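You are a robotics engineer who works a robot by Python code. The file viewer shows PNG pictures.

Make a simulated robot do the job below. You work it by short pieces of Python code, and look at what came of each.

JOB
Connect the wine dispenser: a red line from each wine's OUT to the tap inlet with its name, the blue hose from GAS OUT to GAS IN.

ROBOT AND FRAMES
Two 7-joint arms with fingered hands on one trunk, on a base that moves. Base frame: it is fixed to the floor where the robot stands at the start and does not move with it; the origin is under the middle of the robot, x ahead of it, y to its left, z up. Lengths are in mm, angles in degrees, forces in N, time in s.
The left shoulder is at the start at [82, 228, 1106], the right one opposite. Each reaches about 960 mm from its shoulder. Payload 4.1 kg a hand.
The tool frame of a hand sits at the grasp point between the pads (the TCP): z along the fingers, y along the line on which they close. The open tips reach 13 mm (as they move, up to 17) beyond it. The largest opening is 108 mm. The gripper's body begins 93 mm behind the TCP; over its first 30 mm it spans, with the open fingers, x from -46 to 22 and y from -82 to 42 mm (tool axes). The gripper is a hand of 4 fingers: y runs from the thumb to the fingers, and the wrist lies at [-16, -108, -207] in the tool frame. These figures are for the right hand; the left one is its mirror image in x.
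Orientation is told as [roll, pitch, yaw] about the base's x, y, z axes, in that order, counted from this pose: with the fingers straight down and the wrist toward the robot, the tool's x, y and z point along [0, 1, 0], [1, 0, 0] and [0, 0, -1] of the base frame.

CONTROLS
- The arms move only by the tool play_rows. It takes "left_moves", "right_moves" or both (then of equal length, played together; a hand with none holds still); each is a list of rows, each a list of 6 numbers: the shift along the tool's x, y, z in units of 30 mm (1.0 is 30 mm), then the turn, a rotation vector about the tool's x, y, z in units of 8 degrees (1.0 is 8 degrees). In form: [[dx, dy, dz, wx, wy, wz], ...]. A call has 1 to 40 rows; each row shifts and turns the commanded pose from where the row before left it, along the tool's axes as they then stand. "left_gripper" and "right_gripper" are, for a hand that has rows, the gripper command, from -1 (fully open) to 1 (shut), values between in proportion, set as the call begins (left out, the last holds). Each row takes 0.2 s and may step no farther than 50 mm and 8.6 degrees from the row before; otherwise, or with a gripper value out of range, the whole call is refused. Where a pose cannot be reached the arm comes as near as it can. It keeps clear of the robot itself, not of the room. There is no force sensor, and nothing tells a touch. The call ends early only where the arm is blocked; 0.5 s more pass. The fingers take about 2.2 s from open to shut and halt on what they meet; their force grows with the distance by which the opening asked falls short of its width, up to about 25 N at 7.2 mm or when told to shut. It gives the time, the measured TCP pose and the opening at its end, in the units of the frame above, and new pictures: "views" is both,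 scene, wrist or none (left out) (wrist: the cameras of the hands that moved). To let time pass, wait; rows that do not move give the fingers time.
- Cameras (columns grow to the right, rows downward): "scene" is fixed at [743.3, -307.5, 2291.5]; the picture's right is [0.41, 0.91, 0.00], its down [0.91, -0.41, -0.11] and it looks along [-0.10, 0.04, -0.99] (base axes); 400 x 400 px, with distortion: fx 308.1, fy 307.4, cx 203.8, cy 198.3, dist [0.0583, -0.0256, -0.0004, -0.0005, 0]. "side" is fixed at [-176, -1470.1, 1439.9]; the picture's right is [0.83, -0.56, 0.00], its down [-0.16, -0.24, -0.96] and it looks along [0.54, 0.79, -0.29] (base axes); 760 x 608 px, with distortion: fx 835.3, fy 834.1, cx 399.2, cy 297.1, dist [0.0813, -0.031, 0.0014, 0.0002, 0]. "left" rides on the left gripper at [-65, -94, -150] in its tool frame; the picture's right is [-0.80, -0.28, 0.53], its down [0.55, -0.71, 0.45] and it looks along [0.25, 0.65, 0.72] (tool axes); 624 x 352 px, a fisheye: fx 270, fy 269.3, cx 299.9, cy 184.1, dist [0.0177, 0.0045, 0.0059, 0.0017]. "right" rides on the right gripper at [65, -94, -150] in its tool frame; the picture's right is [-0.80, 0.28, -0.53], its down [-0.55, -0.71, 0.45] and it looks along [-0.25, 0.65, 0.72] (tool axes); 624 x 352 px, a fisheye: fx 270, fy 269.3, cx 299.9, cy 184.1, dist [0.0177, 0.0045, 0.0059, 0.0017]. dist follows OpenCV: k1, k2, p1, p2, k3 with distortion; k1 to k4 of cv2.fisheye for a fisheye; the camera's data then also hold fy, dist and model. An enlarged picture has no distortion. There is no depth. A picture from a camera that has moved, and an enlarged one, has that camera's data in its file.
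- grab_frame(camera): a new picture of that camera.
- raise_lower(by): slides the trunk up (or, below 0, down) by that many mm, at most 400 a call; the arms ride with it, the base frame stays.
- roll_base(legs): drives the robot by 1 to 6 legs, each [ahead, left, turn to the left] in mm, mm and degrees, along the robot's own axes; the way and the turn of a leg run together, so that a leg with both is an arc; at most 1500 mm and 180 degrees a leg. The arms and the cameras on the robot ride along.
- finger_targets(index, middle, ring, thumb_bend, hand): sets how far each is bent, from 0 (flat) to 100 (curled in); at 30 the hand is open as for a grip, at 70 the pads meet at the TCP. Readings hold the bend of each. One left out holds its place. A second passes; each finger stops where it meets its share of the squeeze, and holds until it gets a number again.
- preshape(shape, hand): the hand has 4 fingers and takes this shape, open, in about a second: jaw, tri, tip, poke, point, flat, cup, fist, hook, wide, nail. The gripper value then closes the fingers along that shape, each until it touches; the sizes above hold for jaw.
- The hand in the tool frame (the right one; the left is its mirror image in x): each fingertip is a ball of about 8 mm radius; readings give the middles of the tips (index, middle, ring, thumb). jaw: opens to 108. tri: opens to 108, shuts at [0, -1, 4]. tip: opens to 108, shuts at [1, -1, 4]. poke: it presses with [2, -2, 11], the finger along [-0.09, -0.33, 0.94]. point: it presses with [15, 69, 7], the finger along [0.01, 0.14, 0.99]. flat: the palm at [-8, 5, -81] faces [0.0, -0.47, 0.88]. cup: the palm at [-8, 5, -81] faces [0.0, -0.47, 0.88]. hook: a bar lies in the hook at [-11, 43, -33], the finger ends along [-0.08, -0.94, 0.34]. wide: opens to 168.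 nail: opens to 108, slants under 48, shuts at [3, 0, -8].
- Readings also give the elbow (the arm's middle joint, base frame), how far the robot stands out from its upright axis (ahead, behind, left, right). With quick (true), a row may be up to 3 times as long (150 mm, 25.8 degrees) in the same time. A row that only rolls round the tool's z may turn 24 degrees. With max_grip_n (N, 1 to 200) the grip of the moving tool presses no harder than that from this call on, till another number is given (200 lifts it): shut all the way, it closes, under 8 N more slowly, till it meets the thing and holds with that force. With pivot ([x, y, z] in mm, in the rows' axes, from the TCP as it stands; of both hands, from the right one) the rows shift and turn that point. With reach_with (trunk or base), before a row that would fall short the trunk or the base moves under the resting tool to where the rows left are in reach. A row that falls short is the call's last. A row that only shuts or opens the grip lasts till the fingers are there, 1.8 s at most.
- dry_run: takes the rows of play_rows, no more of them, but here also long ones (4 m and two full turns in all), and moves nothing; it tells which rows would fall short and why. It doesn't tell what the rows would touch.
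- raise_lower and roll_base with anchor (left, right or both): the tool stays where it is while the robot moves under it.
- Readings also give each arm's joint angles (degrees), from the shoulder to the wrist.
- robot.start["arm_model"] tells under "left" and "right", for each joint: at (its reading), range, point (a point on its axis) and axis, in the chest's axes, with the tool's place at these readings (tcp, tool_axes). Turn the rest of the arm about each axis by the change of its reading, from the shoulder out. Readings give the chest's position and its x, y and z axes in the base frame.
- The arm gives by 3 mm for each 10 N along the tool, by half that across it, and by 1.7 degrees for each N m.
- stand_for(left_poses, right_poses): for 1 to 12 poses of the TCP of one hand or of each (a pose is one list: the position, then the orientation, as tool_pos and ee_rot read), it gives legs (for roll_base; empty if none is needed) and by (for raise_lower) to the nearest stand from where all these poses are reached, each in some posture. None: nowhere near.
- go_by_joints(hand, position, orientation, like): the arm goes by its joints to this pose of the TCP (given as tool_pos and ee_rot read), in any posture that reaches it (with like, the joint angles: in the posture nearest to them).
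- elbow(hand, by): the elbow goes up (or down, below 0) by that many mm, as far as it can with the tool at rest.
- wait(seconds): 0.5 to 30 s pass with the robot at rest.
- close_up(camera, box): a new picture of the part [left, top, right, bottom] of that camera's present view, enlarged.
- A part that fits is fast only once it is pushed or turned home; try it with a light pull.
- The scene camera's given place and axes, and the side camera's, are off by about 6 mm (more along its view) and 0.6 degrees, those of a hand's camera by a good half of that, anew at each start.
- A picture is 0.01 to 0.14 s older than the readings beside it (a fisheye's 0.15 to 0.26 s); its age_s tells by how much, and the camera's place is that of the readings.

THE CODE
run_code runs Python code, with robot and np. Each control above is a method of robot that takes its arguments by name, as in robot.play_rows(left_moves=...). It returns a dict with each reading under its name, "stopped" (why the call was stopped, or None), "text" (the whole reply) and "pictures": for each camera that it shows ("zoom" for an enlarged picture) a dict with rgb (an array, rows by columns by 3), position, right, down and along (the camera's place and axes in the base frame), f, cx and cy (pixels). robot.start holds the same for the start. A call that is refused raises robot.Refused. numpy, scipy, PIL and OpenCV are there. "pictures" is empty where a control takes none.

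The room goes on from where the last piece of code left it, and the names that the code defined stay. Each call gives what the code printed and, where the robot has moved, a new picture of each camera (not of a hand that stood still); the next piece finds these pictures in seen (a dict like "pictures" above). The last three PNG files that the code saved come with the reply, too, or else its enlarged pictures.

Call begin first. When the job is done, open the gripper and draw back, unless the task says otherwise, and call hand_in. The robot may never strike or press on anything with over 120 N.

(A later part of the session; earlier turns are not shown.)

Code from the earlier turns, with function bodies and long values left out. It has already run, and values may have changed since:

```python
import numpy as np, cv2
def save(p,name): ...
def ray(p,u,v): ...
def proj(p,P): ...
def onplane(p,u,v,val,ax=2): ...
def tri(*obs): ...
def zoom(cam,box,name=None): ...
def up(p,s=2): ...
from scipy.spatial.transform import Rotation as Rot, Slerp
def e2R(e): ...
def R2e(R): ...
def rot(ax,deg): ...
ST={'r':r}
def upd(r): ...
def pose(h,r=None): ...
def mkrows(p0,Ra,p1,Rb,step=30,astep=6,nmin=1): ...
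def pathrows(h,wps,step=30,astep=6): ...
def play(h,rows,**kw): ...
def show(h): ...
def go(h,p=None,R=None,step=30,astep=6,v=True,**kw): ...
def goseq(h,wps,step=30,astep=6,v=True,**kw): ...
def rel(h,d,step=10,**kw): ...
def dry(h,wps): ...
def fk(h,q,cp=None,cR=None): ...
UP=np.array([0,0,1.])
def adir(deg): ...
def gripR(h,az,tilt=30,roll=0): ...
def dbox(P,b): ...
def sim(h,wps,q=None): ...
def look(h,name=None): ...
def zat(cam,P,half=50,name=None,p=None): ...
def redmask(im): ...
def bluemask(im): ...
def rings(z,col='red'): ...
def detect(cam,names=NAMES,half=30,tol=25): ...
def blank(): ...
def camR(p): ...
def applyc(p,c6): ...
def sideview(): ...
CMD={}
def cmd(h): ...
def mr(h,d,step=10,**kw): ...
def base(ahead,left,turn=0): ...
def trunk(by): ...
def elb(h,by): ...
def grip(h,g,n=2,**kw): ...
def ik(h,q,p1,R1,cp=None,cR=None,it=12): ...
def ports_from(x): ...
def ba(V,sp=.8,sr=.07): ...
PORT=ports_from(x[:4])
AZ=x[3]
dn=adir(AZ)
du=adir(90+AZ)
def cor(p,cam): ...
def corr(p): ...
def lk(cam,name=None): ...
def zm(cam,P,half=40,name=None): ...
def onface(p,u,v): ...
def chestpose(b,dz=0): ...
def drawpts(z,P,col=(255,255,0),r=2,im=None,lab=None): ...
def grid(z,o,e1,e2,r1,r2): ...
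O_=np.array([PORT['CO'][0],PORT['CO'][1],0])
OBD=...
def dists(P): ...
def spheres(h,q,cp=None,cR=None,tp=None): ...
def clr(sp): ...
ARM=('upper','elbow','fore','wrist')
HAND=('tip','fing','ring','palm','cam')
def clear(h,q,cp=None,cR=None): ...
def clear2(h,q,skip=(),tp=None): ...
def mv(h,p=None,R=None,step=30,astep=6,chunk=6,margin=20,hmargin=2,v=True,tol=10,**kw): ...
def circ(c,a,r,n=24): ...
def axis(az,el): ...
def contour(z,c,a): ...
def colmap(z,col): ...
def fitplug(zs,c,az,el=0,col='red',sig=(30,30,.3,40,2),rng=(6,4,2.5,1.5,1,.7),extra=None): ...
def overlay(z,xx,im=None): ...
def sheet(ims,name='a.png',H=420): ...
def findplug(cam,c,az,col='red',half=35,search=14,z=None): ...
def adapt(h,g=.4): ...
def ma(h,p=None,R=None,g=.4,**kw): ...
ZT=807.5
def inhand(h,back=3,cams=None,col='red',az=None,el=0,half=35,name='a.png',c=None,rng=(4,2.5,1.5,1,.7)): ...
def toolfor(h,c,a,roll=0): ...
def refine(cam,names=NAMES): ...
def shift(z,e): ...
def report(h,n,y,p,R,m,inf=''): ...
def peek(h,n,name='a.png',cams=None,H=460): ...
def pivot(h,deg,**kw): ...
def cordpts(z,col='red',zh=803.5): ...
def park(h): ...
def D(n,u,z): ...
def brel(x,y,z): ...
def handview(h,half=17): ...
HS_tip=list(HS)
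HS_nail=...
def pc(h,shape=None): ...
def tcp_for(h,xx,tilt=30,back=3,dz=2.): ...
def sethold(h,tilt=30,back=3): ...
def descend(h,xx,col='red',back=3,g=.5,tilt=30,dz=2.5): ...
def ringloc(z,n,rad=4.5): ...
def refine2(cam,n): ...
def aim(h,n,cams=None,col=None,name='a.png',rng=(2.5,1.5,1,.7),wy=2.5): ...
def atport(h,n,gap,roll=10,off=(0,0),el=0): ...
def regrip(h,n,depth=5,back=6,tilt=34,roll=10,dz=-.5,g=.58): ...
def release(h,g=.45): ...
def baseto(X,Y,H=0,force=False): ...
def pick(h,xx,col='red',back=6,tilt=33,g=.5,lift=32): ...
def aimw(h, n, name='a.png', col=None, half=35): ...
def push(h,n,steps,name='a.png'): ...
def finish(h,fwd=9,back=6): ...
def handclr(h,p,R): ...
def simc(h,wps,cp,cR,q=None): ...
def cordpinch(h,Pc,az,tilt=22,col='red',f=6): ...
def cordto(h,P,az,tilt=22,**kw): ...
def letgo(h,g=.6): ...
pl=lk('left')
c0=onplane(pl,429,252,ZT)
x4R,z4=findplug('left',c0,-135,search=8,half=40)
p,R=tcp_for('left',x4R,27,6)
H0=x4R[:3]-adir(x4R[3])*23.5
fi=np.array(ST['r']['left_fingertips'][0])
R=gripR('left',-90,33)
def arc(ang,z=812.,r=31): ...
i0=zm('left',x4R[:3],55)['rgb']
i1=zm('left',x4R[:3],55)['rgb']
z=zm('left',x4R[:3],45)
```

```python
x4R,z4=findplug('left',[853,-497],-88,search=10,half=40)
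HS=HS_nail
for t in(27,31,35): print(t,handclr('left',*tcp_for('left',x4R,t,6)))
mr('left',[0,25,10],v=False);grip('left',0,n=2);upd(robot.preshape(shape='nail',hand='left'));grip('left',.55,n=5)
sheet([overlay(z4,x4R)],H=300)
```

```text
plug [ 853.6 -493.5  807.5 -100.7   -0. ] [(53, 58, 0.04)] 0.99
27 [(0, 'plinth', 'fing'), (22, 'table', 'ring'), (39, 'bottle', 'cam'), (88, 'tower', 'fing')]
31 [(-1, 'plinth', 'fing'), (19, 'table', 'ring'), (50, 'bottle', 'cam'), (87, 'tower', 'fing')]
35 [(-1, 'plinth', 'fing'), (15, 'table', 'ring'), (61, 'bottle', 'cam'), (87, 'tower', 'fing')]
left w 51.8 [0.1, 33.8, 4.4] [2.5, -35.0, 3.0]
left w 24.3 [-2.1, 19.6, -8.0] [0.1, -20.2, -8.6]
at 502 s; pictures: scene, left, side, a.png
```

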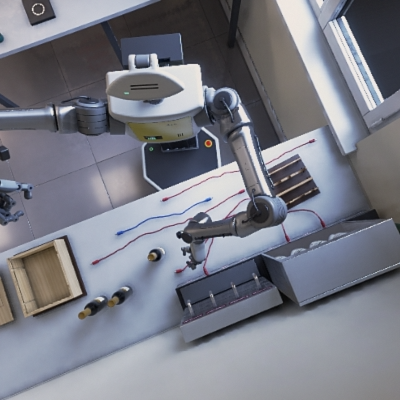

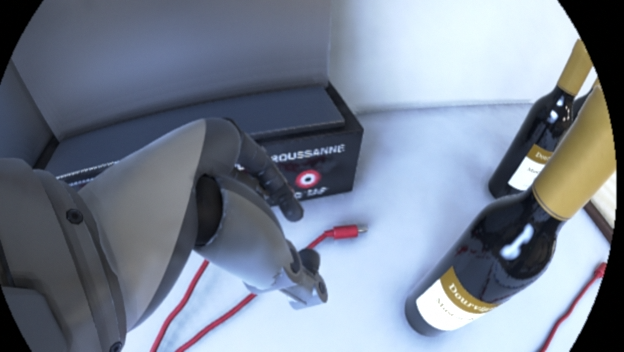

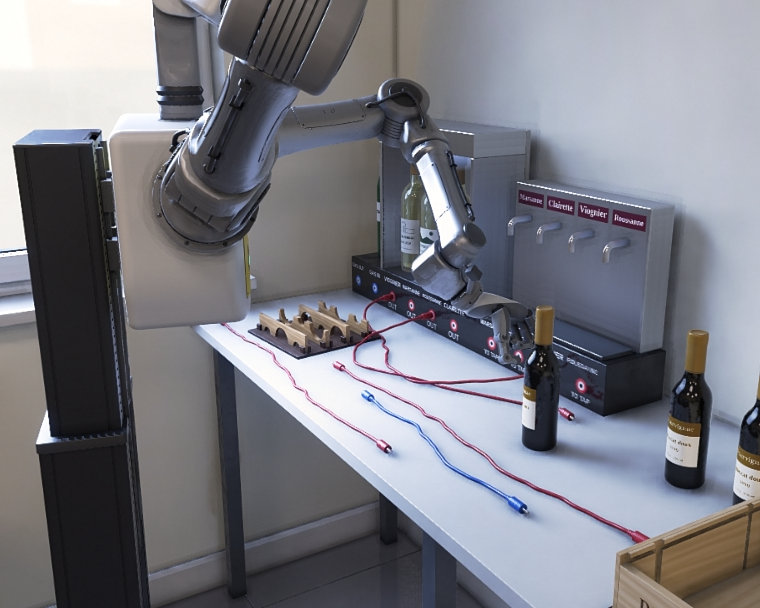

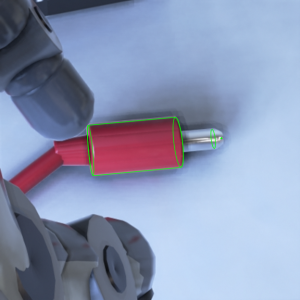

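```python
HS_nail=[s if s[1]!=(6,42,-40) else ('fing',(6,49,-40),10) for s in HS_nail]
def shape(h,sh,g=.55):
    global HS
    grip(h,0,n=2,max_grip_n=200);upd(robot.preshape(shape=sh,hand=h));grip(h,g,n=5);HS=HS_nail if sh=='nail' else HS_tip
shape('left','tip',.58)
xg=x4R.copy();xg[3]=-95;print(handclr('left',*tcp_for('left',xg,33,2)))
p,R=tcp_for('left',xg,33,2,dz=2.5)
ma('left',p+UP*45,R,step=15,v=False);ma('left',p+UP*12,R,step=10,v=False);mv('left',p,R,step=3,v=False)
i0=zm('left',x4R[:3],45)['rgb']
grip('left',1,n=6,max_grip_n=8);mr('left',UP*2.5,v=False)
xt=np.array([822,-478,ZT,-82,0]);p,R=tcp_for('left',xt,33,2,dz=4.5);mv('left',p,R,step=6,astep=3,v=False);mr('left',-UP*1.5,v=False)
letgo('left',.5);ma('left',cmd('left')[0]+[-25,30,45],None,step=15)
shape('left','nail',.55)
x4R,z4=findplug('left',xt[:3],-82,search=16,half=45);sheet([i0,overlay(z4,x4R)],H=340)
for t in(27,31,35): print(t,handclr('left',*tcp_for('left',x4R,t,6)))
```

```text
left w 53.5 [0.1, 33.5, -5.3] [1.4, -35.0, -5.9]
left w 20.7 [0.1, 18.4, 5.0] [1.6, -20.8, 3.0]
[(7, 'plinth', 'fing'), (15, 'table', 'fing'), (42, 'bottle', 'cam'), (95, 'tower', 'fing')]
left w 10.6 [-2.1, 10.4, 3.4] [-0.1, -15.2, 2.5]
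left w 28.3 [0.0, 20.8, 5.3] [2.1, -25.0, 3.8]
left [796.8, -443.1, 885.3] [-33.2, -0.3, 8.3] w 26.1 q [91.1, 31.3, -110.8, 105.7, -152.6, 62.3, -16.2] elb [761.9, -119.5, 1295.0]
   err [-0.4  0.8  1.6] [(69, 'bottle', 'fing'), (81, 'plinth', 'fing'), (88, 'table', 'fing')]
left w 50.0 [-0.5, 34.3, 5.2] [3.3, -34.7, 3.0]
left w 23.9 [-2.2, 19.8, -7.1] [0.2, -19.7, -8.9]
plug [ 840.9 -462.5  807.5  -67.5    0. ] [(10, 58, 0.04)] 0.2
27 [(8, 'bottle', 'cam'), (10, 'table', 'ring'), (23, 'plinth', 'fing'), (111, 'tower', 'fing')]
31 [(7, 'table', 'ring'), (17, 'bottle', 'cam'), (24, 'plinth', 'fing'), (112, 'tower', 'fing')]
35 [(4, 'table', 'ring'), (25, 'plinth', 'fing'), (26, 'bottle', 'cam'), (113, 'tower', 'fing')]
at 532 s; pictures: scene, left, side, a.png
```

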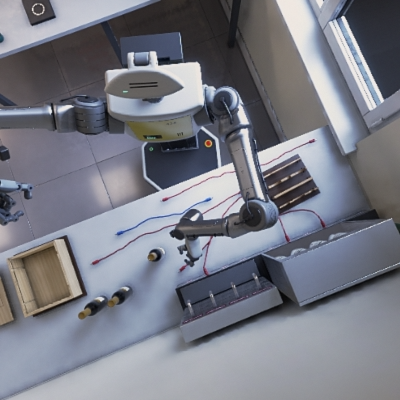

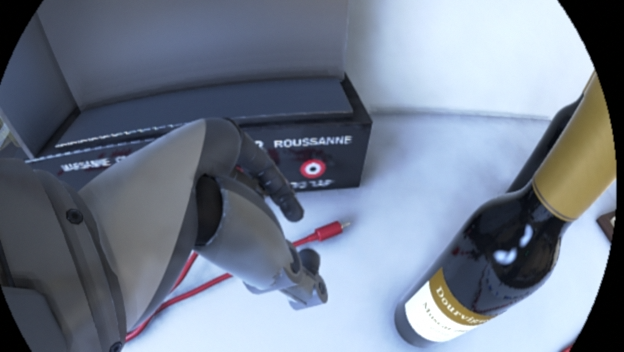

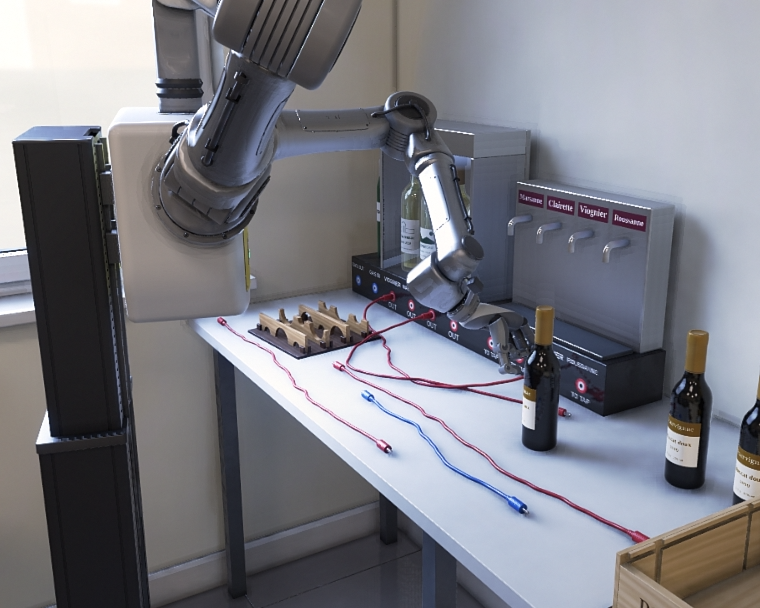

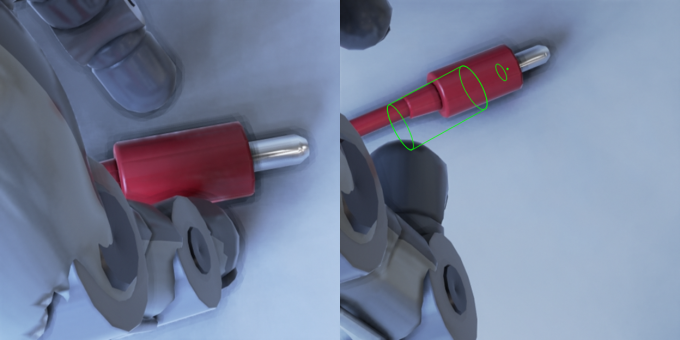

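```python
c0=onplane(z4,(476-340)*624/340,81*624/340,ZT);print(c0)
x4R,z4=findplug('left',c0,-66,search=6,half=45);sheet([overlay(z4,x4R)],H=260)
for mis in(0,-6,-12):
    xg=x4R.copy();xg[3]+=mis
    for t in(30,34): print(mis,t,handclr('left',*tcp_for('left',xg,t,6)))
```

```text
[ 848.  -476.   807.5]
plug [ 848.2 -475.3  807.5  -74.2    0. ] [(54, 58, 0.24)] 1.0
0 30 [(8, 'table', 'ring'), (12, 'plinth', 'fing'), (14, 'bottle', 'cam'), (100, 'tower', 'fing')]
0 34 [(5, 'table', 'ring'), (12, 'plinth', 'fing'), (24, 'bottle', 'cam'), (100, 'tower', 'fing')]
-6 30 [(8, 'plinth', 'fing'), (8, 'table', 'ring'), (24, 'bottle', 'cam'), (96, 'tower', 'fing')]
-6 34 [(5, 'table', 'ring'), (9, 'plinth', 'fing'), (34, 'bottle', 'cam'), (97, 'tower', 'fing')]
-12 30 [(6, 'plinth', 'fing'), (8, 'table', 'ring'), (34, 'bottle', 'cam'), (94, 'tower', 'fing')]
-12 34 [(5, 'table', 'ring'), (6, 'plinth', 'fing'), (44, 'bottle', 'cam'), (94, 'tower', 'fing')]
at 532 s; pictures: a.png
```

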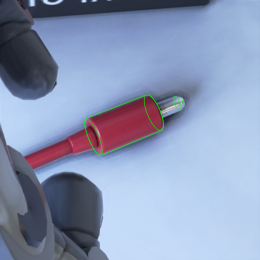

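```python
im=pick('left',x4R,tilt=33,g=.55)
y,zs=inhand('left',name=None,cams=['left']);sheet([im,overlay(zs[0],y)],H=340)
W=[toolfor('left',[845,-450,885],adir(-72),10),toolfor('left',[845,-445,885],adir(-50),32),toolfor('left',[855,-455,870],adir(-25),42),atport('left','RT',14,42),atport('left','RT',-13,42)]
sim('left',W)
```

```text
left w 23.9 [-2.2, 19.8, -7.1] [0.2, -19.7, -8.9]
refit [ 847.8 -474.5  807.5  -75.6    0. ] [(50, 58, 0.15)] shift [1.1 1.2 0. ]
left [847.8, -469.7, 802.4] [-33.0, -0.3, 15.7] w 23.8 q [83.2, 22.8, -110.1, 85.5, -151.6, 58.9, -17.5] elb [746.5, -153.4, 1218.9]
   err [-0.7  1.6  1.2] [(7, 'table', 'ring'), (12, 'plinth', 'fing'), (23, 'bottle', 'cam')]
left w 9.7 [-1.8, 12.2, -6.3] [-1.0, -14.3, -8.8]
left w 9.9 [-4.0, 11.8, -7.2] [-1.4, -13.4, -8.6]
left [848.4, -470.6, 833.4] [-33.0, -0.3, 15.7] w 9.9 q [86.9, 24.8, -110.0, 89.1, -148.7, 59.7, -17.9] elb [751.2, -152.9, 1245.3]
   err [-0.1  0.7  0.2] [(12, 'plinth', 'fing'), (31, 'bottle', 'cam'), (38, 'table', 'ring')]
plug [ 849.8 -475.8  837.1  -72.9   -2.3] [(42, 58, 0.08)] rel pinch (along,y,up) [ 7.6  0.7 -4.1] tilt 35.3 skew 1.4
[ 842.9 -445.1  881.1] q [  90.   34. -108.   95. -140.   51.  -20.] err 0.001 end [(13, 'plinth', 'fing'), (79, 'table', 'ring'), (81, 'cab', 'elbow')] worst (13, 'plinth', 'fing')
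[ 840.2 -442.2  881.6] q [  85.   38. -101.   91. -122.   48.  -12.] err 0.000 end [(26, 'plinth', 'fing'), (60, 'cab', 'elbow'), (68, 'table', 'ring')] worst (14, 'plinth', 'fing')
[ 849.2 -455.   867. ] q [  81.   34.  -96.   87. -124.   56.   12.] err 0.000 end [(42, 'plinth', 'fing'), (48, 'table', 'ring'), (72, 'cab', 'elbow')] worst (34, 'plinth', 'fing')
[ 866.  -470.7  835.6] q [  78.   23.  -93.   75. -125.   67.   29.] err 0.000 end [(17, 'table', 'ring'), (34, 'bottle', 'wrist'), (49, 'plinth', 'fing')] worst (17, 'table', 'ring')
[ 893.  -472.2  835.6] q [  78.   23.  -93.   70. -124.   65.   24.] err 0.000 end [(17, 'table', 'ring'), (22, 'plinth', 'fing'), (40, 'bottle', 'wrist')] worst (17, 'table', 'ring')
at 542 s; pictures: scene, left, side, a.png
```

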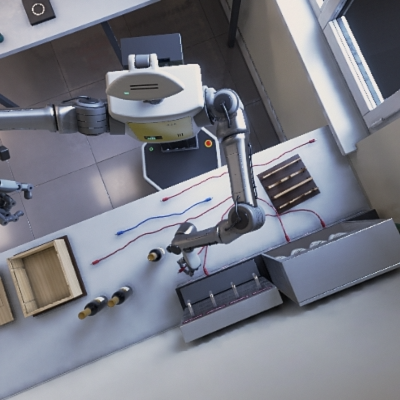

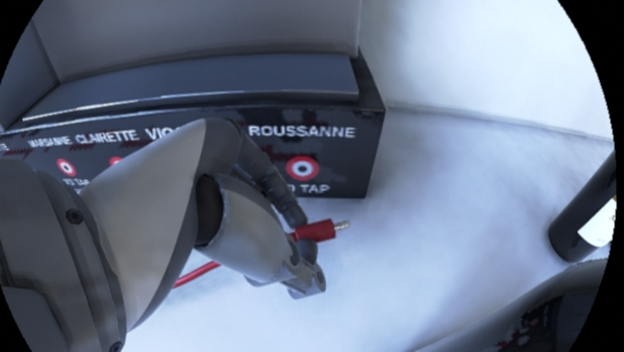

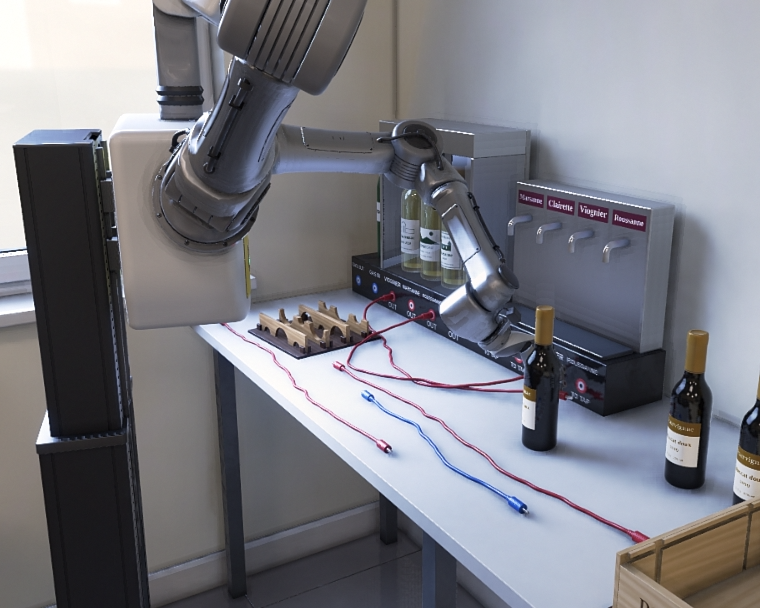

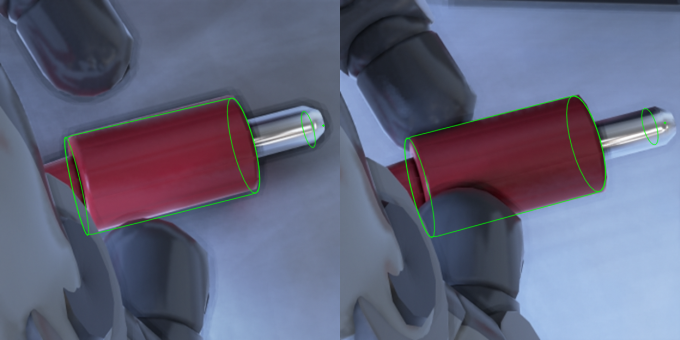

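```python
for p,R in W[:4]: ma('left',p,R,step=12,astep=4,v=False)
y=aim('left','RT',rng=(4,2.5,1.5,1,.7))
```

```text
ring left score 0.232 [ 0.6  1.6 -0.1]; ring side score 0.201 [-0.1  0.1  0. ]; 
tip-port (n,u,z) [-12.2  -5.4  -1. ] daz -3.6 el 4.3 [(35, 58, 0.12), (37, 58, 0.04)] rel pinch [ 9.  -1.2 -9.1]
at 553 s; pictures: scene, left, side, a.png
```

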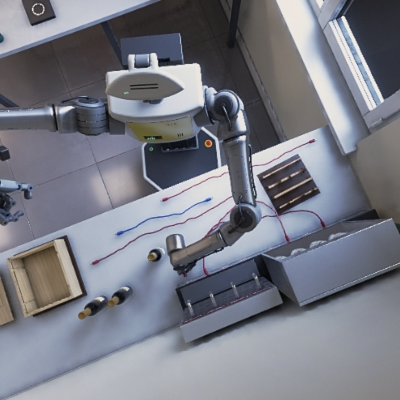

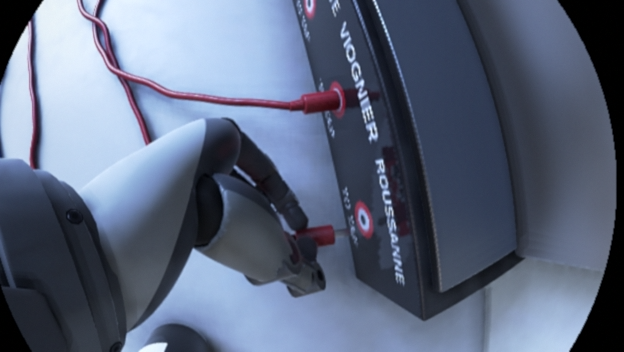

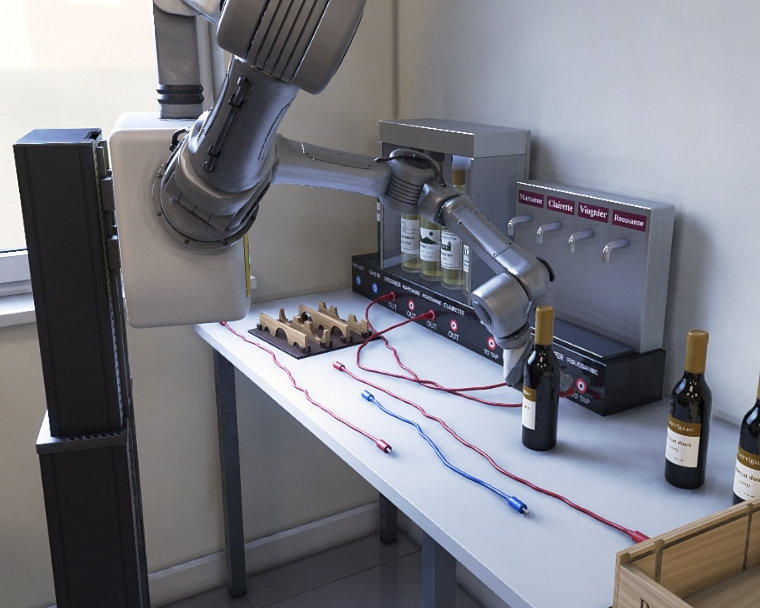

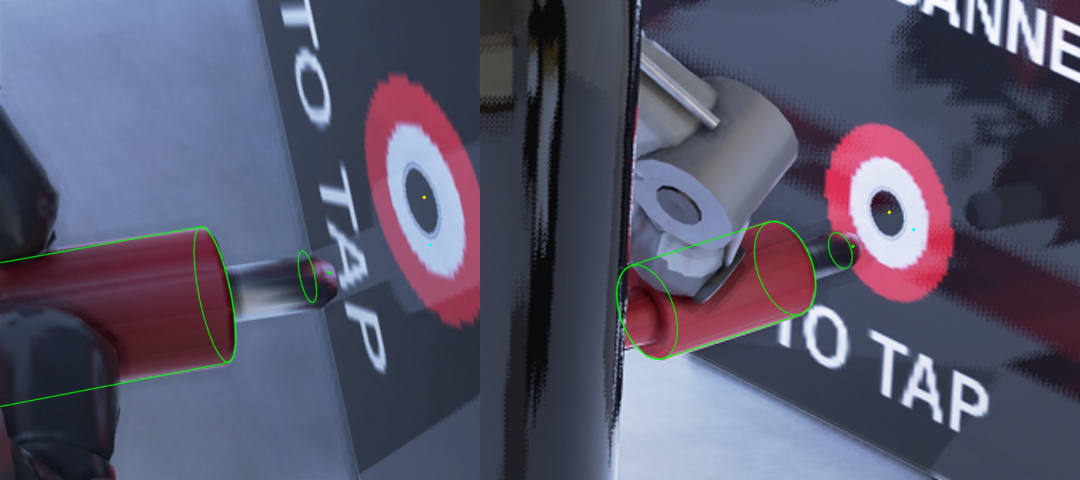

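```python
p,R=cmd('left');d1=du*5.8+UP*1.4+dn*8;d2=dn*5;d3=dn*4.5
rows=[[float(v) for v in R.T@d/30]+[0,0,0] for d in(d1,dn*1.5,d2,d3-dn*1.5)]
upd(robot.play_rows(left_moves=rows));CMD['left']=(p+d1+d2+d3,R)
peek('left','RT');print(ST['r']['left_grip_width'])
```

```text
7.6
at 558 s; pictures: scene, left, side, a.png
```

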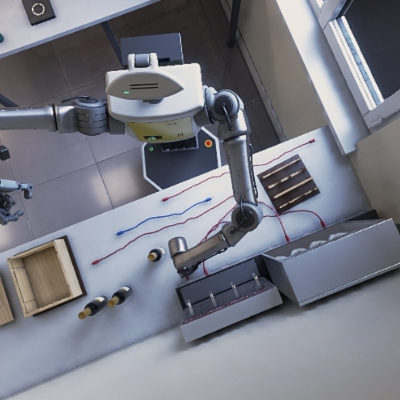

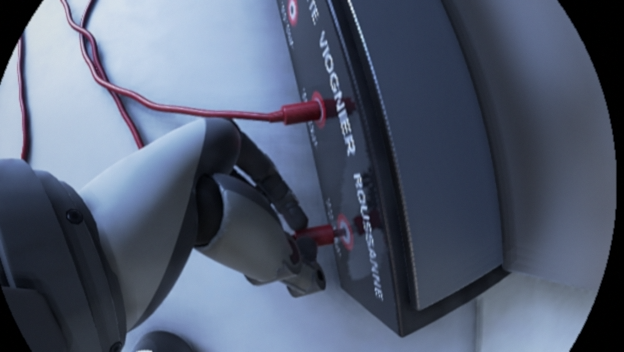

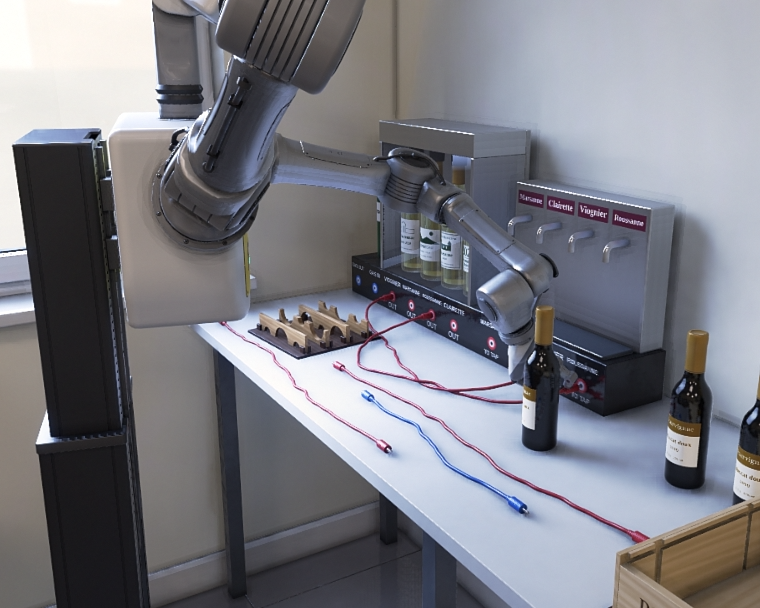

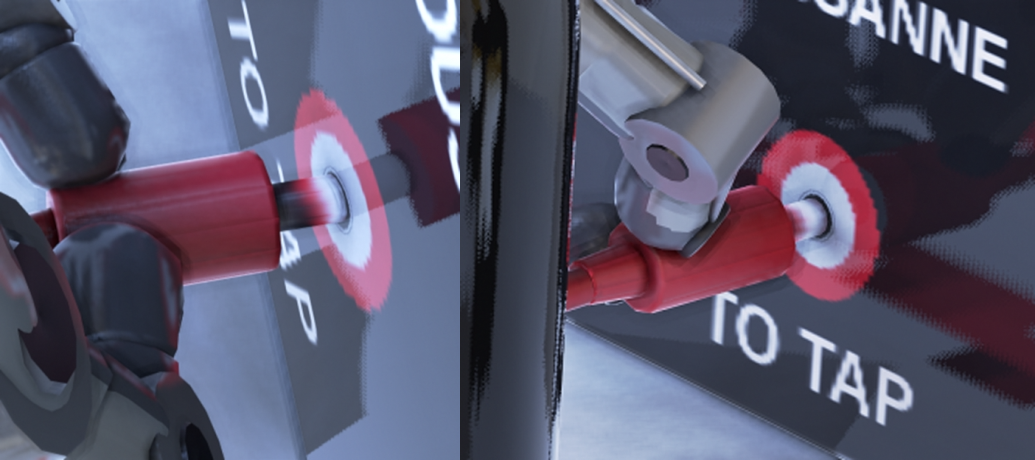

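```python
mr('left',dn*2.5,step=2.5,v=False)
im=regrip('left','RT',depth=5.5,back=5,tilt=33,roll=42,dz=0,g=.55)
sheet([im,zm('left',PORT['RT']-dn*18,35)['rgb'],zm('side',PORT['RT']-dn*18,12)['rgb']],'b.png',360)
```

```text
left w 23.8 [-1.9, 19.8, -7.0] [-0.3, -20.6, -8.6]
ring left score 0.221 [ 1.2  3.1 -0.3]; corr [ 0.7 -2.3  0. ]
left w 0.0 [-4.0, 4.8, -8.4] [-2.9, -5.0, -9.9]
at 565 s; pictures: scene, left, side, b.png
```

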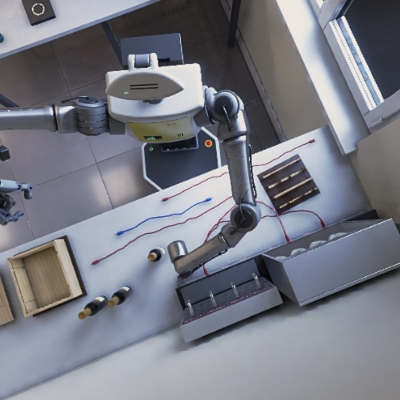

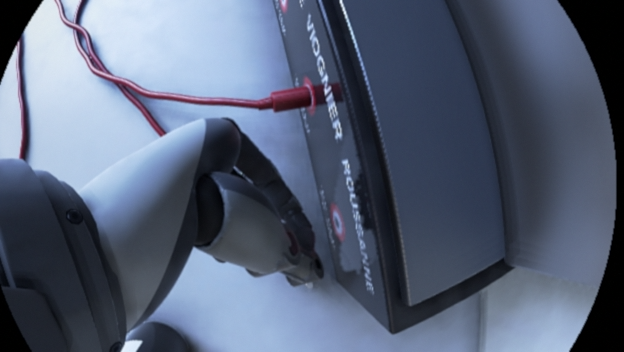

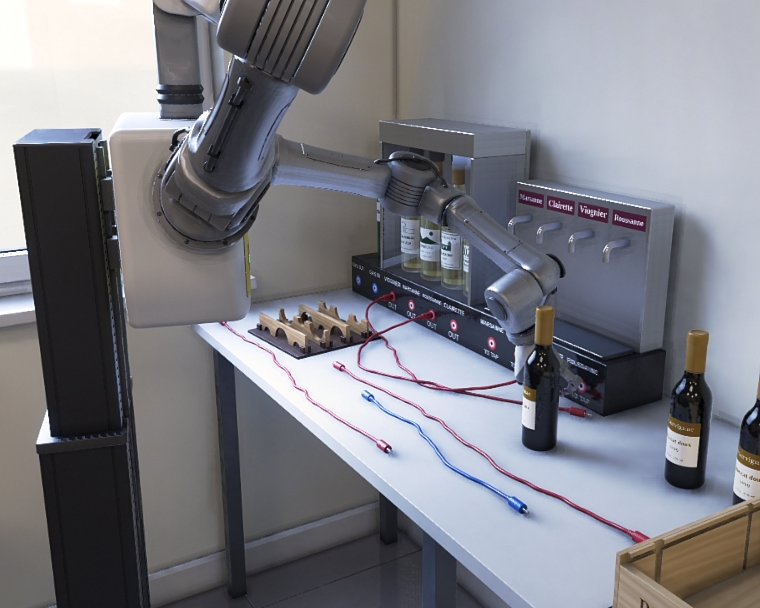

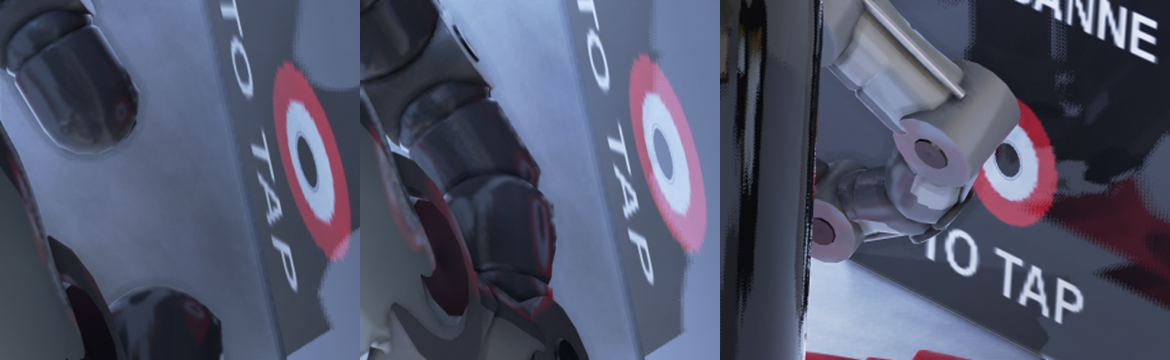

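```python
c0=onplane(lk('side'),577,411,ZT);print(c0)
grip('left',.55,n=4)
ma('left',cmd('left')[0]-dn*25+UP*45+du*10,None,step=12,v=False,g=.7)
ma('left',[835,-440,905],gripR('left',-55,30,15),step=15,astep=4,v=False)
pl=lk('left');x4R,z4=findplug('left',c0,-60,search=14,half=45);sheet([overlay(z4,x4R)],H=300)
for h in('left','right'):
  for mis in(-10,0,10):
    xg=x4R.copy();xg[3]+=mis
    for t in(20,27): print(h,mis,t,[k for k in handclr(h,*tcp_for(h,xg,t,4)) if k[1]!='table'][:2])
```

```text
[ 875.2 -498.1  807.5]
left w 25.4 [-2.5, 20.2, -8.1] [-0.2, -19.9, -8.4]
plug [ 871.5 -497.3  807.5  -67.2    0. ] [(54, 58, 0.25)] 1.0
left -10 20 [(-10, 'plinth', 'fing'), (-6, 'bottle', 'cam')]
left -10 27 [(-10, 'plinth', 'fing'), (1, 'bottle', 'cam')]
left 0 20 [(-10, 'plinth', 'fing'), (-5, 'bottle', 'cam')]
left 0 27 [(-10, 'plinth', 'fing'), (-6, 'bottle', 'cam')]
left 10 20 [(-14, 'bottle', 'w'), (-6, 'plinth', 'fing')]
left 10 27 [(-6, 'bottle', 'cam'), (-3, 'plinth', 'fing')]
right -10 20 [(-12, 'plinth', 'palm'), (-8, 'tower', 'w')]
right -10 27 [(-17, 'plinth', 'palm'), (-2, 'tower', 'w')]
right 0 20 [(-5, 'plinth', 'palm'), (7, 'tower', 'cam')]
right 0 27 [(-7, 'plinth', 'palm'), (16, 'tower', 'cam')]
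right 10 20 [(4, 'plinth', 'palm'), (15, 'tower', 'cam')]
right 10 27 [(6, 'plinth', 'palm'), (28, 'tower', 'cam')]
at 573 s; pictures: scene, left, side, a.png
```

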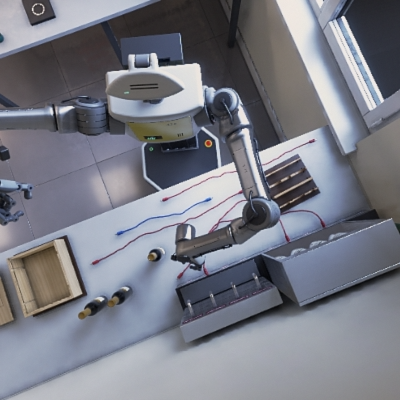

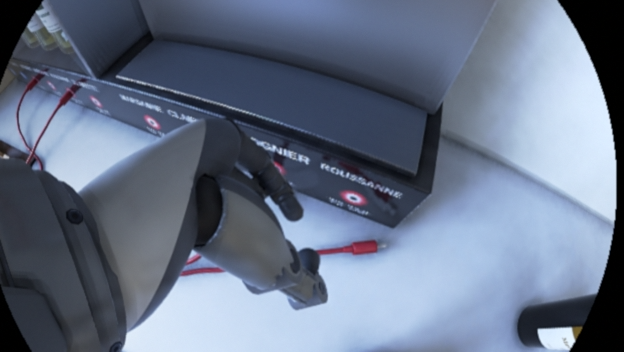

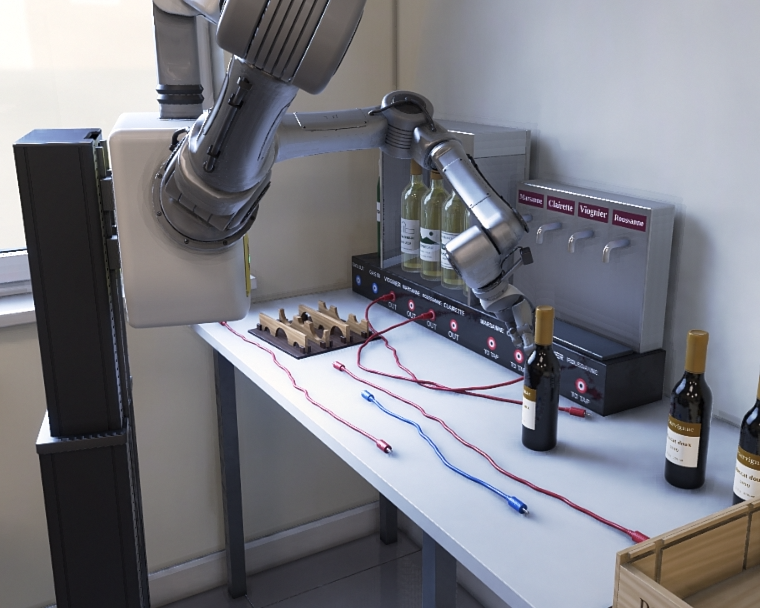

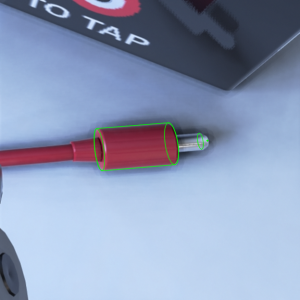

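```python
shape('left','tip',.6)
fi=np.array(ST['r']['left_fingertips'][0]);a=adir(x4R[3]);b=np.cross(UP,a);R=gripR('left',-75,33)
P=x4R[:3]-a*38+b*16;P[2]=810.5
ma('left',P+UP*60-R@fi,R,step=15,astep=4,v=False);ma('left',P+UP*18-R@fi,R,step=10,v=False)
mv('left',P-R@fi,R,step=4);i0=zm('left',x4R[:3]-a*15,50)['rgb']
mr('left',[-38,2,0],step=4,chunk=12);i1=zm('left',x4R[:3]-a*15,50)['rgb']
mr('left',[3,0,22],step=5,v=False);ma('left',cmd('left')[0]+[-10,35,45],None,step=15,v=False)
z=zm('left',[855,-480,805],45);sheet([i0,i1,z['rgb']],H=340)
```

```text
left w 53.2 [-0.5, 34.5, -5.3] [2.7, -35.6, -6.4]
left w 21.4 [0.2, 17.8, 4.1] [0.8, -19.3, 2.4]
left [854.4, -457.9, 814.0] [-33.1, 0.0, 15.0] w 21.8 q [85.0, 25.0, -111.7, 87.7, -151.5, 57.2, -16.6] elb [752.7, -147.3, 1233.8]
   err [ 0.5  0.8 -0. ] [(17, 'table', 'fing'), (22, 'plinth', 'fing'), (39, 'bottle', 'cam')]
left [817.6, -456.1, 814.5] [-33.0, -0.2, 14.9] w 21.1 q [84.8, 24.4, -111.3, 93.8, -153.0, 63.6, -13.5] elb [748.6, -151.3, 1232.2]
   err [1.7 0.6 0.5] [(17, 'table', 'fing'), (40, 'bottle', 'cam'), (59, 'plinth', 'fing')]
at 588 s; pictures: scene, left, side, a.png
```

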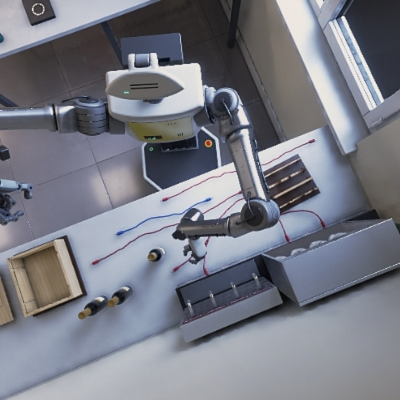

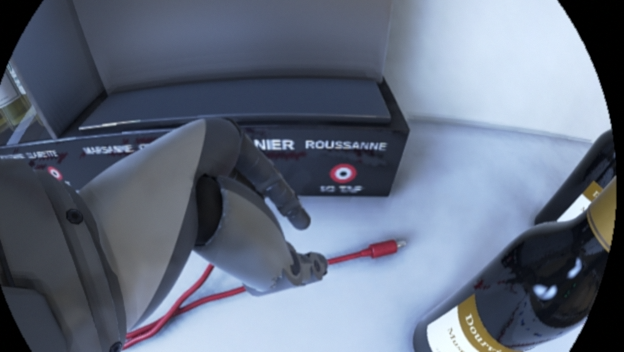

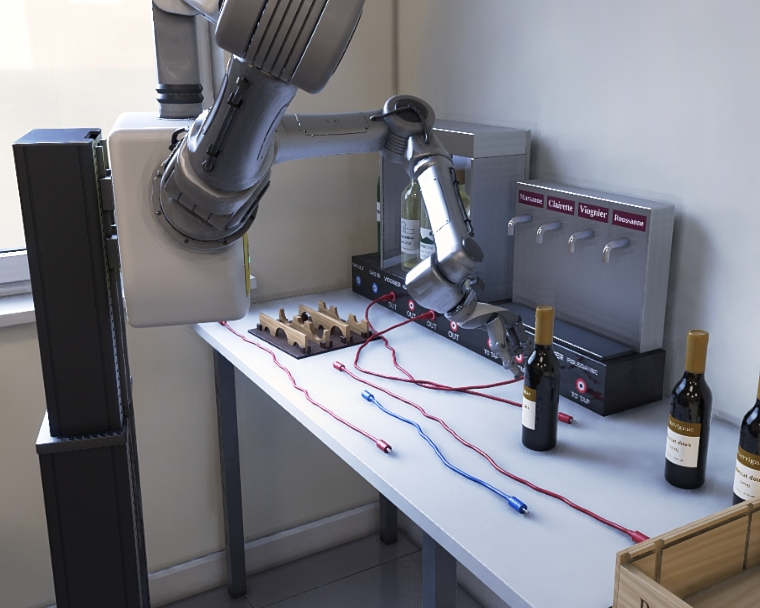

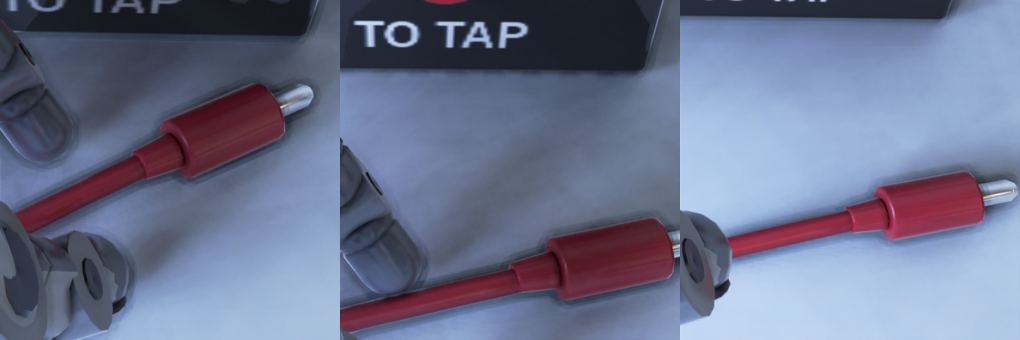

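```python
shape('left','nail',.62)
z=zm('left',[810,-440,803],80);C=cordpts(z);k=(abs(C[:,1]+425)<5)&(C[:,0]<850)&(C[:,0]>770);Pc=C[k].mean(0) if k.any() else np.array([812,-425,803.5]);print(Pc,k.sum())
cordpinch('left',Pc,-70)
cordto('left',[785,-380,820],-60);cordto('left',[760,-335,820],-52);cordto('left',[760,-335,811.5],-52);upd(robot.wait(seconds=2))
letgo('left');ma('left',[770,-385,915],gripR('left',-65,28),step=20,v=False)
pl=lk('left');z=zm('left',[830,-460,805],60);zs_=zm('scene',[740,-200,800],90);sheet([z['rgb'],up(zs_)],H=480)
```

```text
left w 52.2 [-0.4, 34.8, 4.7] [3.1, -34.9, 3.3]
left w 20.0 [-2.1, 17.2, -7.3] [-0.2, -18.1, -9.0]
[ 812.  -425.   803.5] 0
left w 20.0 [-2.1, 17.2, -7.3] [-0.2, -18.1, -9.0]
cord off 6.0
left w 0.1 [-4.2, 6.9, -5.9] [-2.2, -8.0, -7.7]
left w 21.2 [-2.7, 19.1, -6.7] [0.3, -19.1, -8.9]
at 614 s; pictures: scene, left, side, a.png
```

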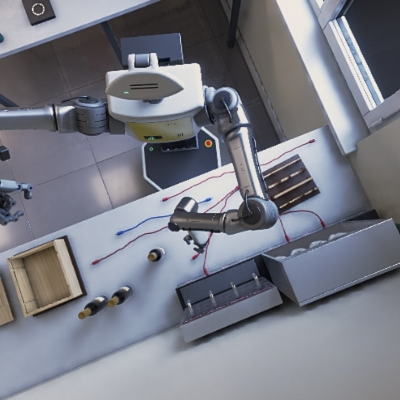

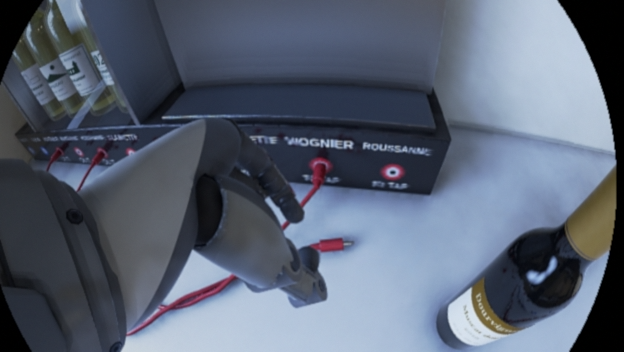

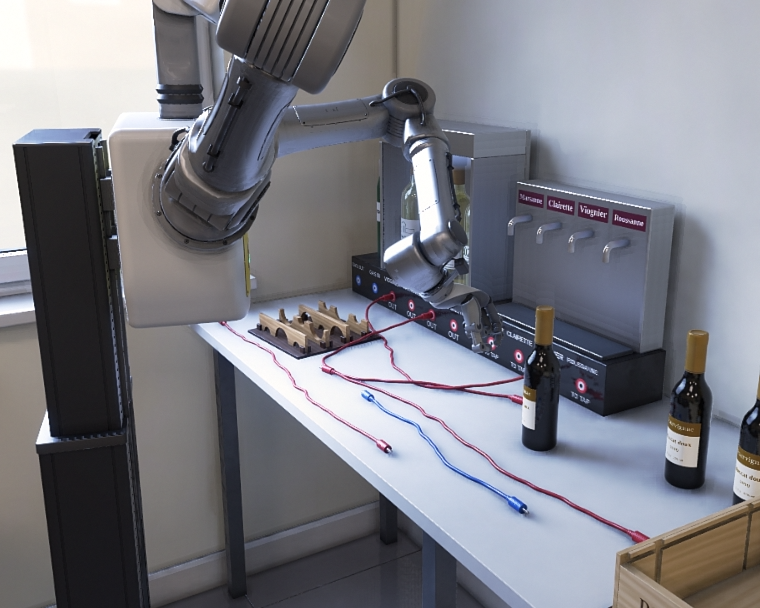

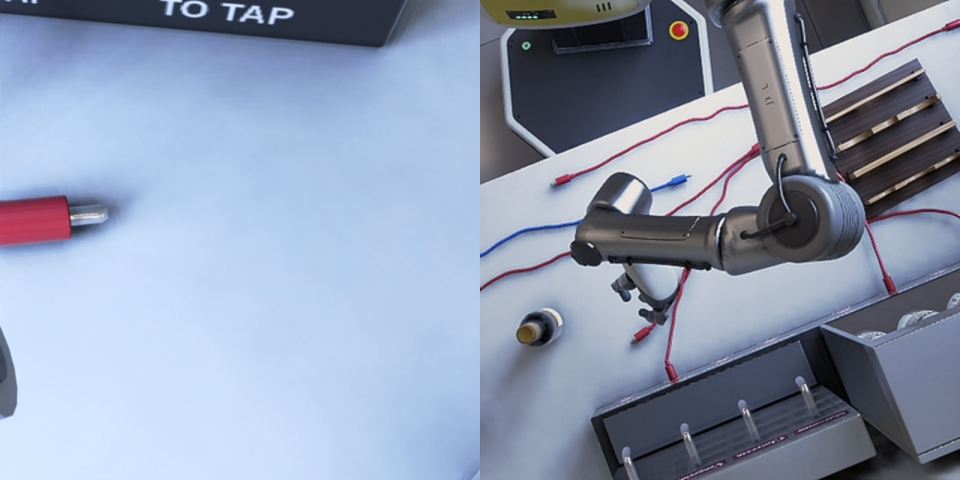

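```python
c0=onplane(pl,331,245,ZT);x4R,z4=findplug('left',c0,-70,search=8,half=50)
def addplug(n): u=(PORT[n]-O_)@du;OBD['p'+n]=([-50,u-8,828],[0,u+8,847])
for n in('RO','VO','VT'): addplug(n)
for mis in(-8,0,8):
    xg=x4R.copy();xg[3]+=mis
    for t in(20,27): print(mis,t,[k for k in handclr('left',*tcp_for('left',xg,t,4)) if k[1]!='table'][:2])
sheet([overlay(z4,x4R)],H=380)
```

```text
plug [ 824.6 -399.2  807.5  -78.7    0. ] [(51, 58, 0.22)] 1.0
-8 20 [(-10, 'pVT', 'fing'), (32, 'plinth', 'fing')]
-8 27 [(-10, 'pVT', 'fing'), (33, 'plinth', 'fing')]
0 20 [(-10, 'pVT', 'fing'), (35, 'plinth', 'fing')]
0 27 [(-10, 'pVT', 'fing'), (36, 'plinth', 'fing')]
8 20 [(-10, 'pVT', 'fing'), (39, 'plinth', 'fing')]
8 27 [(-9, 'pVT', 'fing'), (40, 'plinth', 'fing')]
at 615 s; pictures: a.png
```

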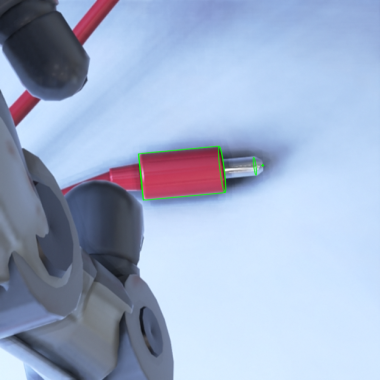

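```python
def addplug(n): u=(PORT[n]-O_)@du;OBD['p'+n]=([-37,u-7.5,831],[0,u+7.5,846])
for n in('RO','VO','VT'): addplug(n)
shape('left','tip',.6)
for t in(10,15,20): print(t,handclr('left',*tcp_for('left',x4R,t,0))[:3])
def tipmove(h,x0,x1,tilt=15,back=0,col='red',g=.55):
    p,R=tcp_for(h,x0,tilt,back,dz=2.8)
    ma(h,p+UP*55,R,step=15,v=False);ma(h,p+UP*14,R,step=10,v=False);mv(h,p,R,step=3,v=False)
    grip(h,1,n=5,max_grip_n=8);mr(h,UP*2.5,v=False)
    p,R=tcp_for(h,x1,tilt,back,dz=5);mv(h,p,R,step=8,astep=3,v=False,chunk=15);mr(h,-UP*1.5,v=False)
    letgo(h,g)
xt=np.array([828,-452,ZT,-75,0])
tipmove('left',x4R,xt,tilt=18)
ma('left',[795,-425,885],gripR('left',-75,27),step=15,v=False)
shape('left','nail',.55)
x4R,z4=findplug('left',xt[:3],-75,search=20,half=50);sheet([overlay(z4,x4R)],H=300)
for t in(23,27): print(t,handclr('left',*tcp_for('left',x4R,t,4)))
```

```text
left w 54.2 [-0.8, 34.4, -3.7] [2.8, -35.0, -6.4]
left w 20.2 [0.6, 18.2, 4.2] [1.4, -19.6, 2.8]
10 [(14, 'pVT', 'fing'), (17, 'table', 'fing'), (38, 'bottle', 'cam')]
15 [(14, 'pVT', 'fing'), (17, 'table', 'fing'), (48, 'plinth', 'fing')]
20 [(15, 'pVT', 'fing'), (16, 'table', 'fing'), (50, 'plinth', 'fing')]
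left w 6.8 [-1.1, 10.7, 4.9] [0.4, -13.1, 2.6]
left w 22.7 [-0.1, 19.2, 5.6] [1.0, -19.6, 2.7]
left w 49.6 [-0.4, 34.0, 4.8] [3.7, -34.2, 2.6]
left w 24.7 [-2.1, 18.8, -8.7] [0.2, -19.5, -9.3]
plug [ 828.6 -452.5  807.5  -77.3    0. ] [(53, 58, 0.28)] 1.0
23 [(13, 'table', 'ring'), (20, 'bottle', 'cam'), (22, 'pVT', 'fing'), (29, 'plinth', 'fing')]
27 [(10, 'table', 'ring'), (22, 'pVT', 'fing'), (30, 'bottle', 'cam'), (30, 'plinth', 'fing')]
at 644 s; pictures: scene, left, side, a.png
```

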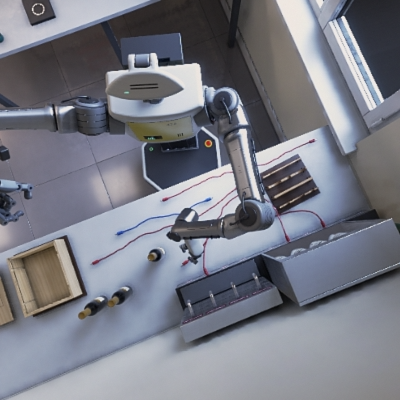

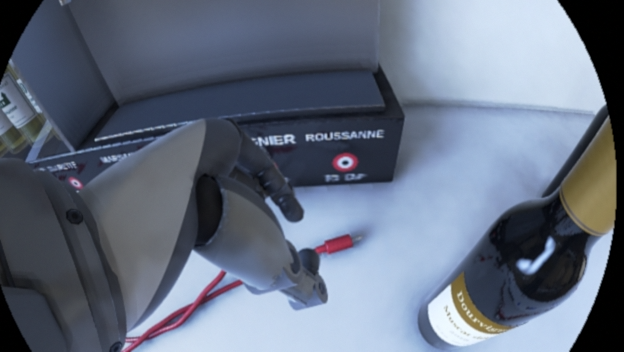

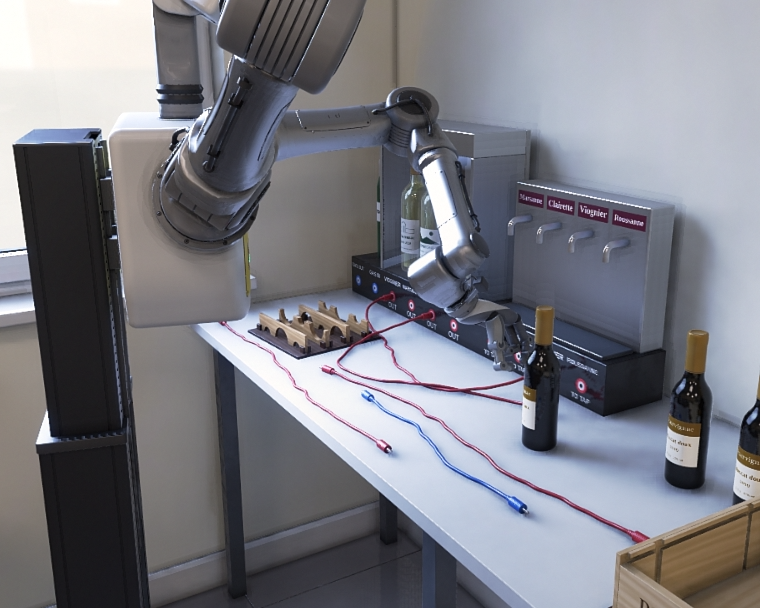

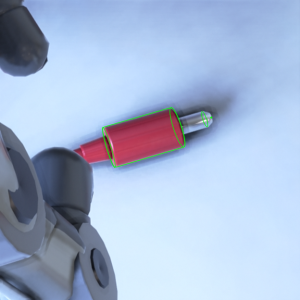

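```python
def fast(h,W,step=22,astep=7,margin=15,hmargin=2,play_=True):
    p,R=cmd(h);rows=[];q=np.array(ST['r'][h+'_joint angles']);w=(999,)
    for p1,R1 in W:
        p1=np.array(p1,float);rr=mkrows(p,R,p1,R1,step,astep);n=len(rr);rv=Rot.from_matrix(R.T@R1).as_rotvec()
        if play_ is not None:
          for k in range(1,n+1):
            tp=(p+(p1-p)*k/n,R@Rot.from_rotvec(rv*k/n).as_matrix());q,e=ik(h,q,*tp);ca=clear2(h,q,HAND,tp)[0];ch=clear2(h,q,ARM+('tip',),tp)[0];w=min(w,ch)
            if ca[0]<margin or ch[0]<hmargin or e>.03: raise RuntimeError(f'guard {p1} {ca} {ch} {e:.3f}')
        rows+=rr;p,R=p1,R1
    if play_ is False: print('ok',len(rows),w);return
    r=upd(robot.play_rows(**{h+'_moves':rows}));CMD[h]=(p,R)
    if r.get('stopped') or np.linalg.norm(pose(h)[0]-p)>10: print(r['text']);raise RuntimeError('off')
def grab(h,xx,col='red',back=4,tilt=27,g=.55):
    im=descend(h,xx,col,back,g,tilt,dz=1.2);sethold(h,tilt,back);return im
def shut(h):
    grip(h,1,n=6,max_grip_n=5);R=cmd(h)[1]
    upd(robot.play_rows(**{h+'_moves':[[float(v) for v in R.T@UP*4/30]+[0,0,0]]*2,h+'_gripper':1,'max_grip_n':200}));CMD[h]=(cmd(h)[0]+UP*8,R)
im=grab('left',x4R,back=3.5,tilt=26)
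W=[toolfor('left',[830,-452,860],adir(-77),0),toolfor('left',[840,-450,875],adir(-55),25),toolfor('left',[855,-460,865],adir(-25),40),atport('left','RT',12,40)]
fast('left',W,play_=False)
shut('left');fast('left',W,play_=None)
y=aim('left','RT',rng=(4,2.5,1.5,1,.7));print(ST['r']['left_grip_width'])
```

```text
left w 24.7 [-2.1, 18.8, -8.7] [0.2, -19.5, -9.3]
refit [ 827.7 -452.7  807.5  -94.9   -0. ] [(21, 58, 0.28)] shift [-1.5 -1.4  0. ]
left [828.7, -449.1, 800.7] [-26.2, 0.0, 12.8] w 25.1 q [86.5, 22.8, -113.7, 88.4, -145.5, 58.6, -22.0] elb [745.0, -161.2, 1240.7]
   err [0.2 1.7 0.3] [(10, 'table', 'ring'), (22, 'pVT', 'fing'), (29, 'bottle', 'cam')]
ok 17 (10, 'pVT', 'fing')
left w 12.9 [-2.5, 12.5, -7.8] [-1.0, -14.3, -9.3]
ring left score 0.151 [ 1.7  2.9 -0.1]; ring side score 0.196 [-0.1  0.2  0.2]; 
tip-port (n,u,z) [-10.7  -0.9  -0.8] daz -3.9 el 1.9 [(31, 56, 0.18), (32, 58, 0.07)] rel pinch [ 3.3 -2.1 -5.9]
10.6
at 655 s; pictures: scene, left, side, a.png
```

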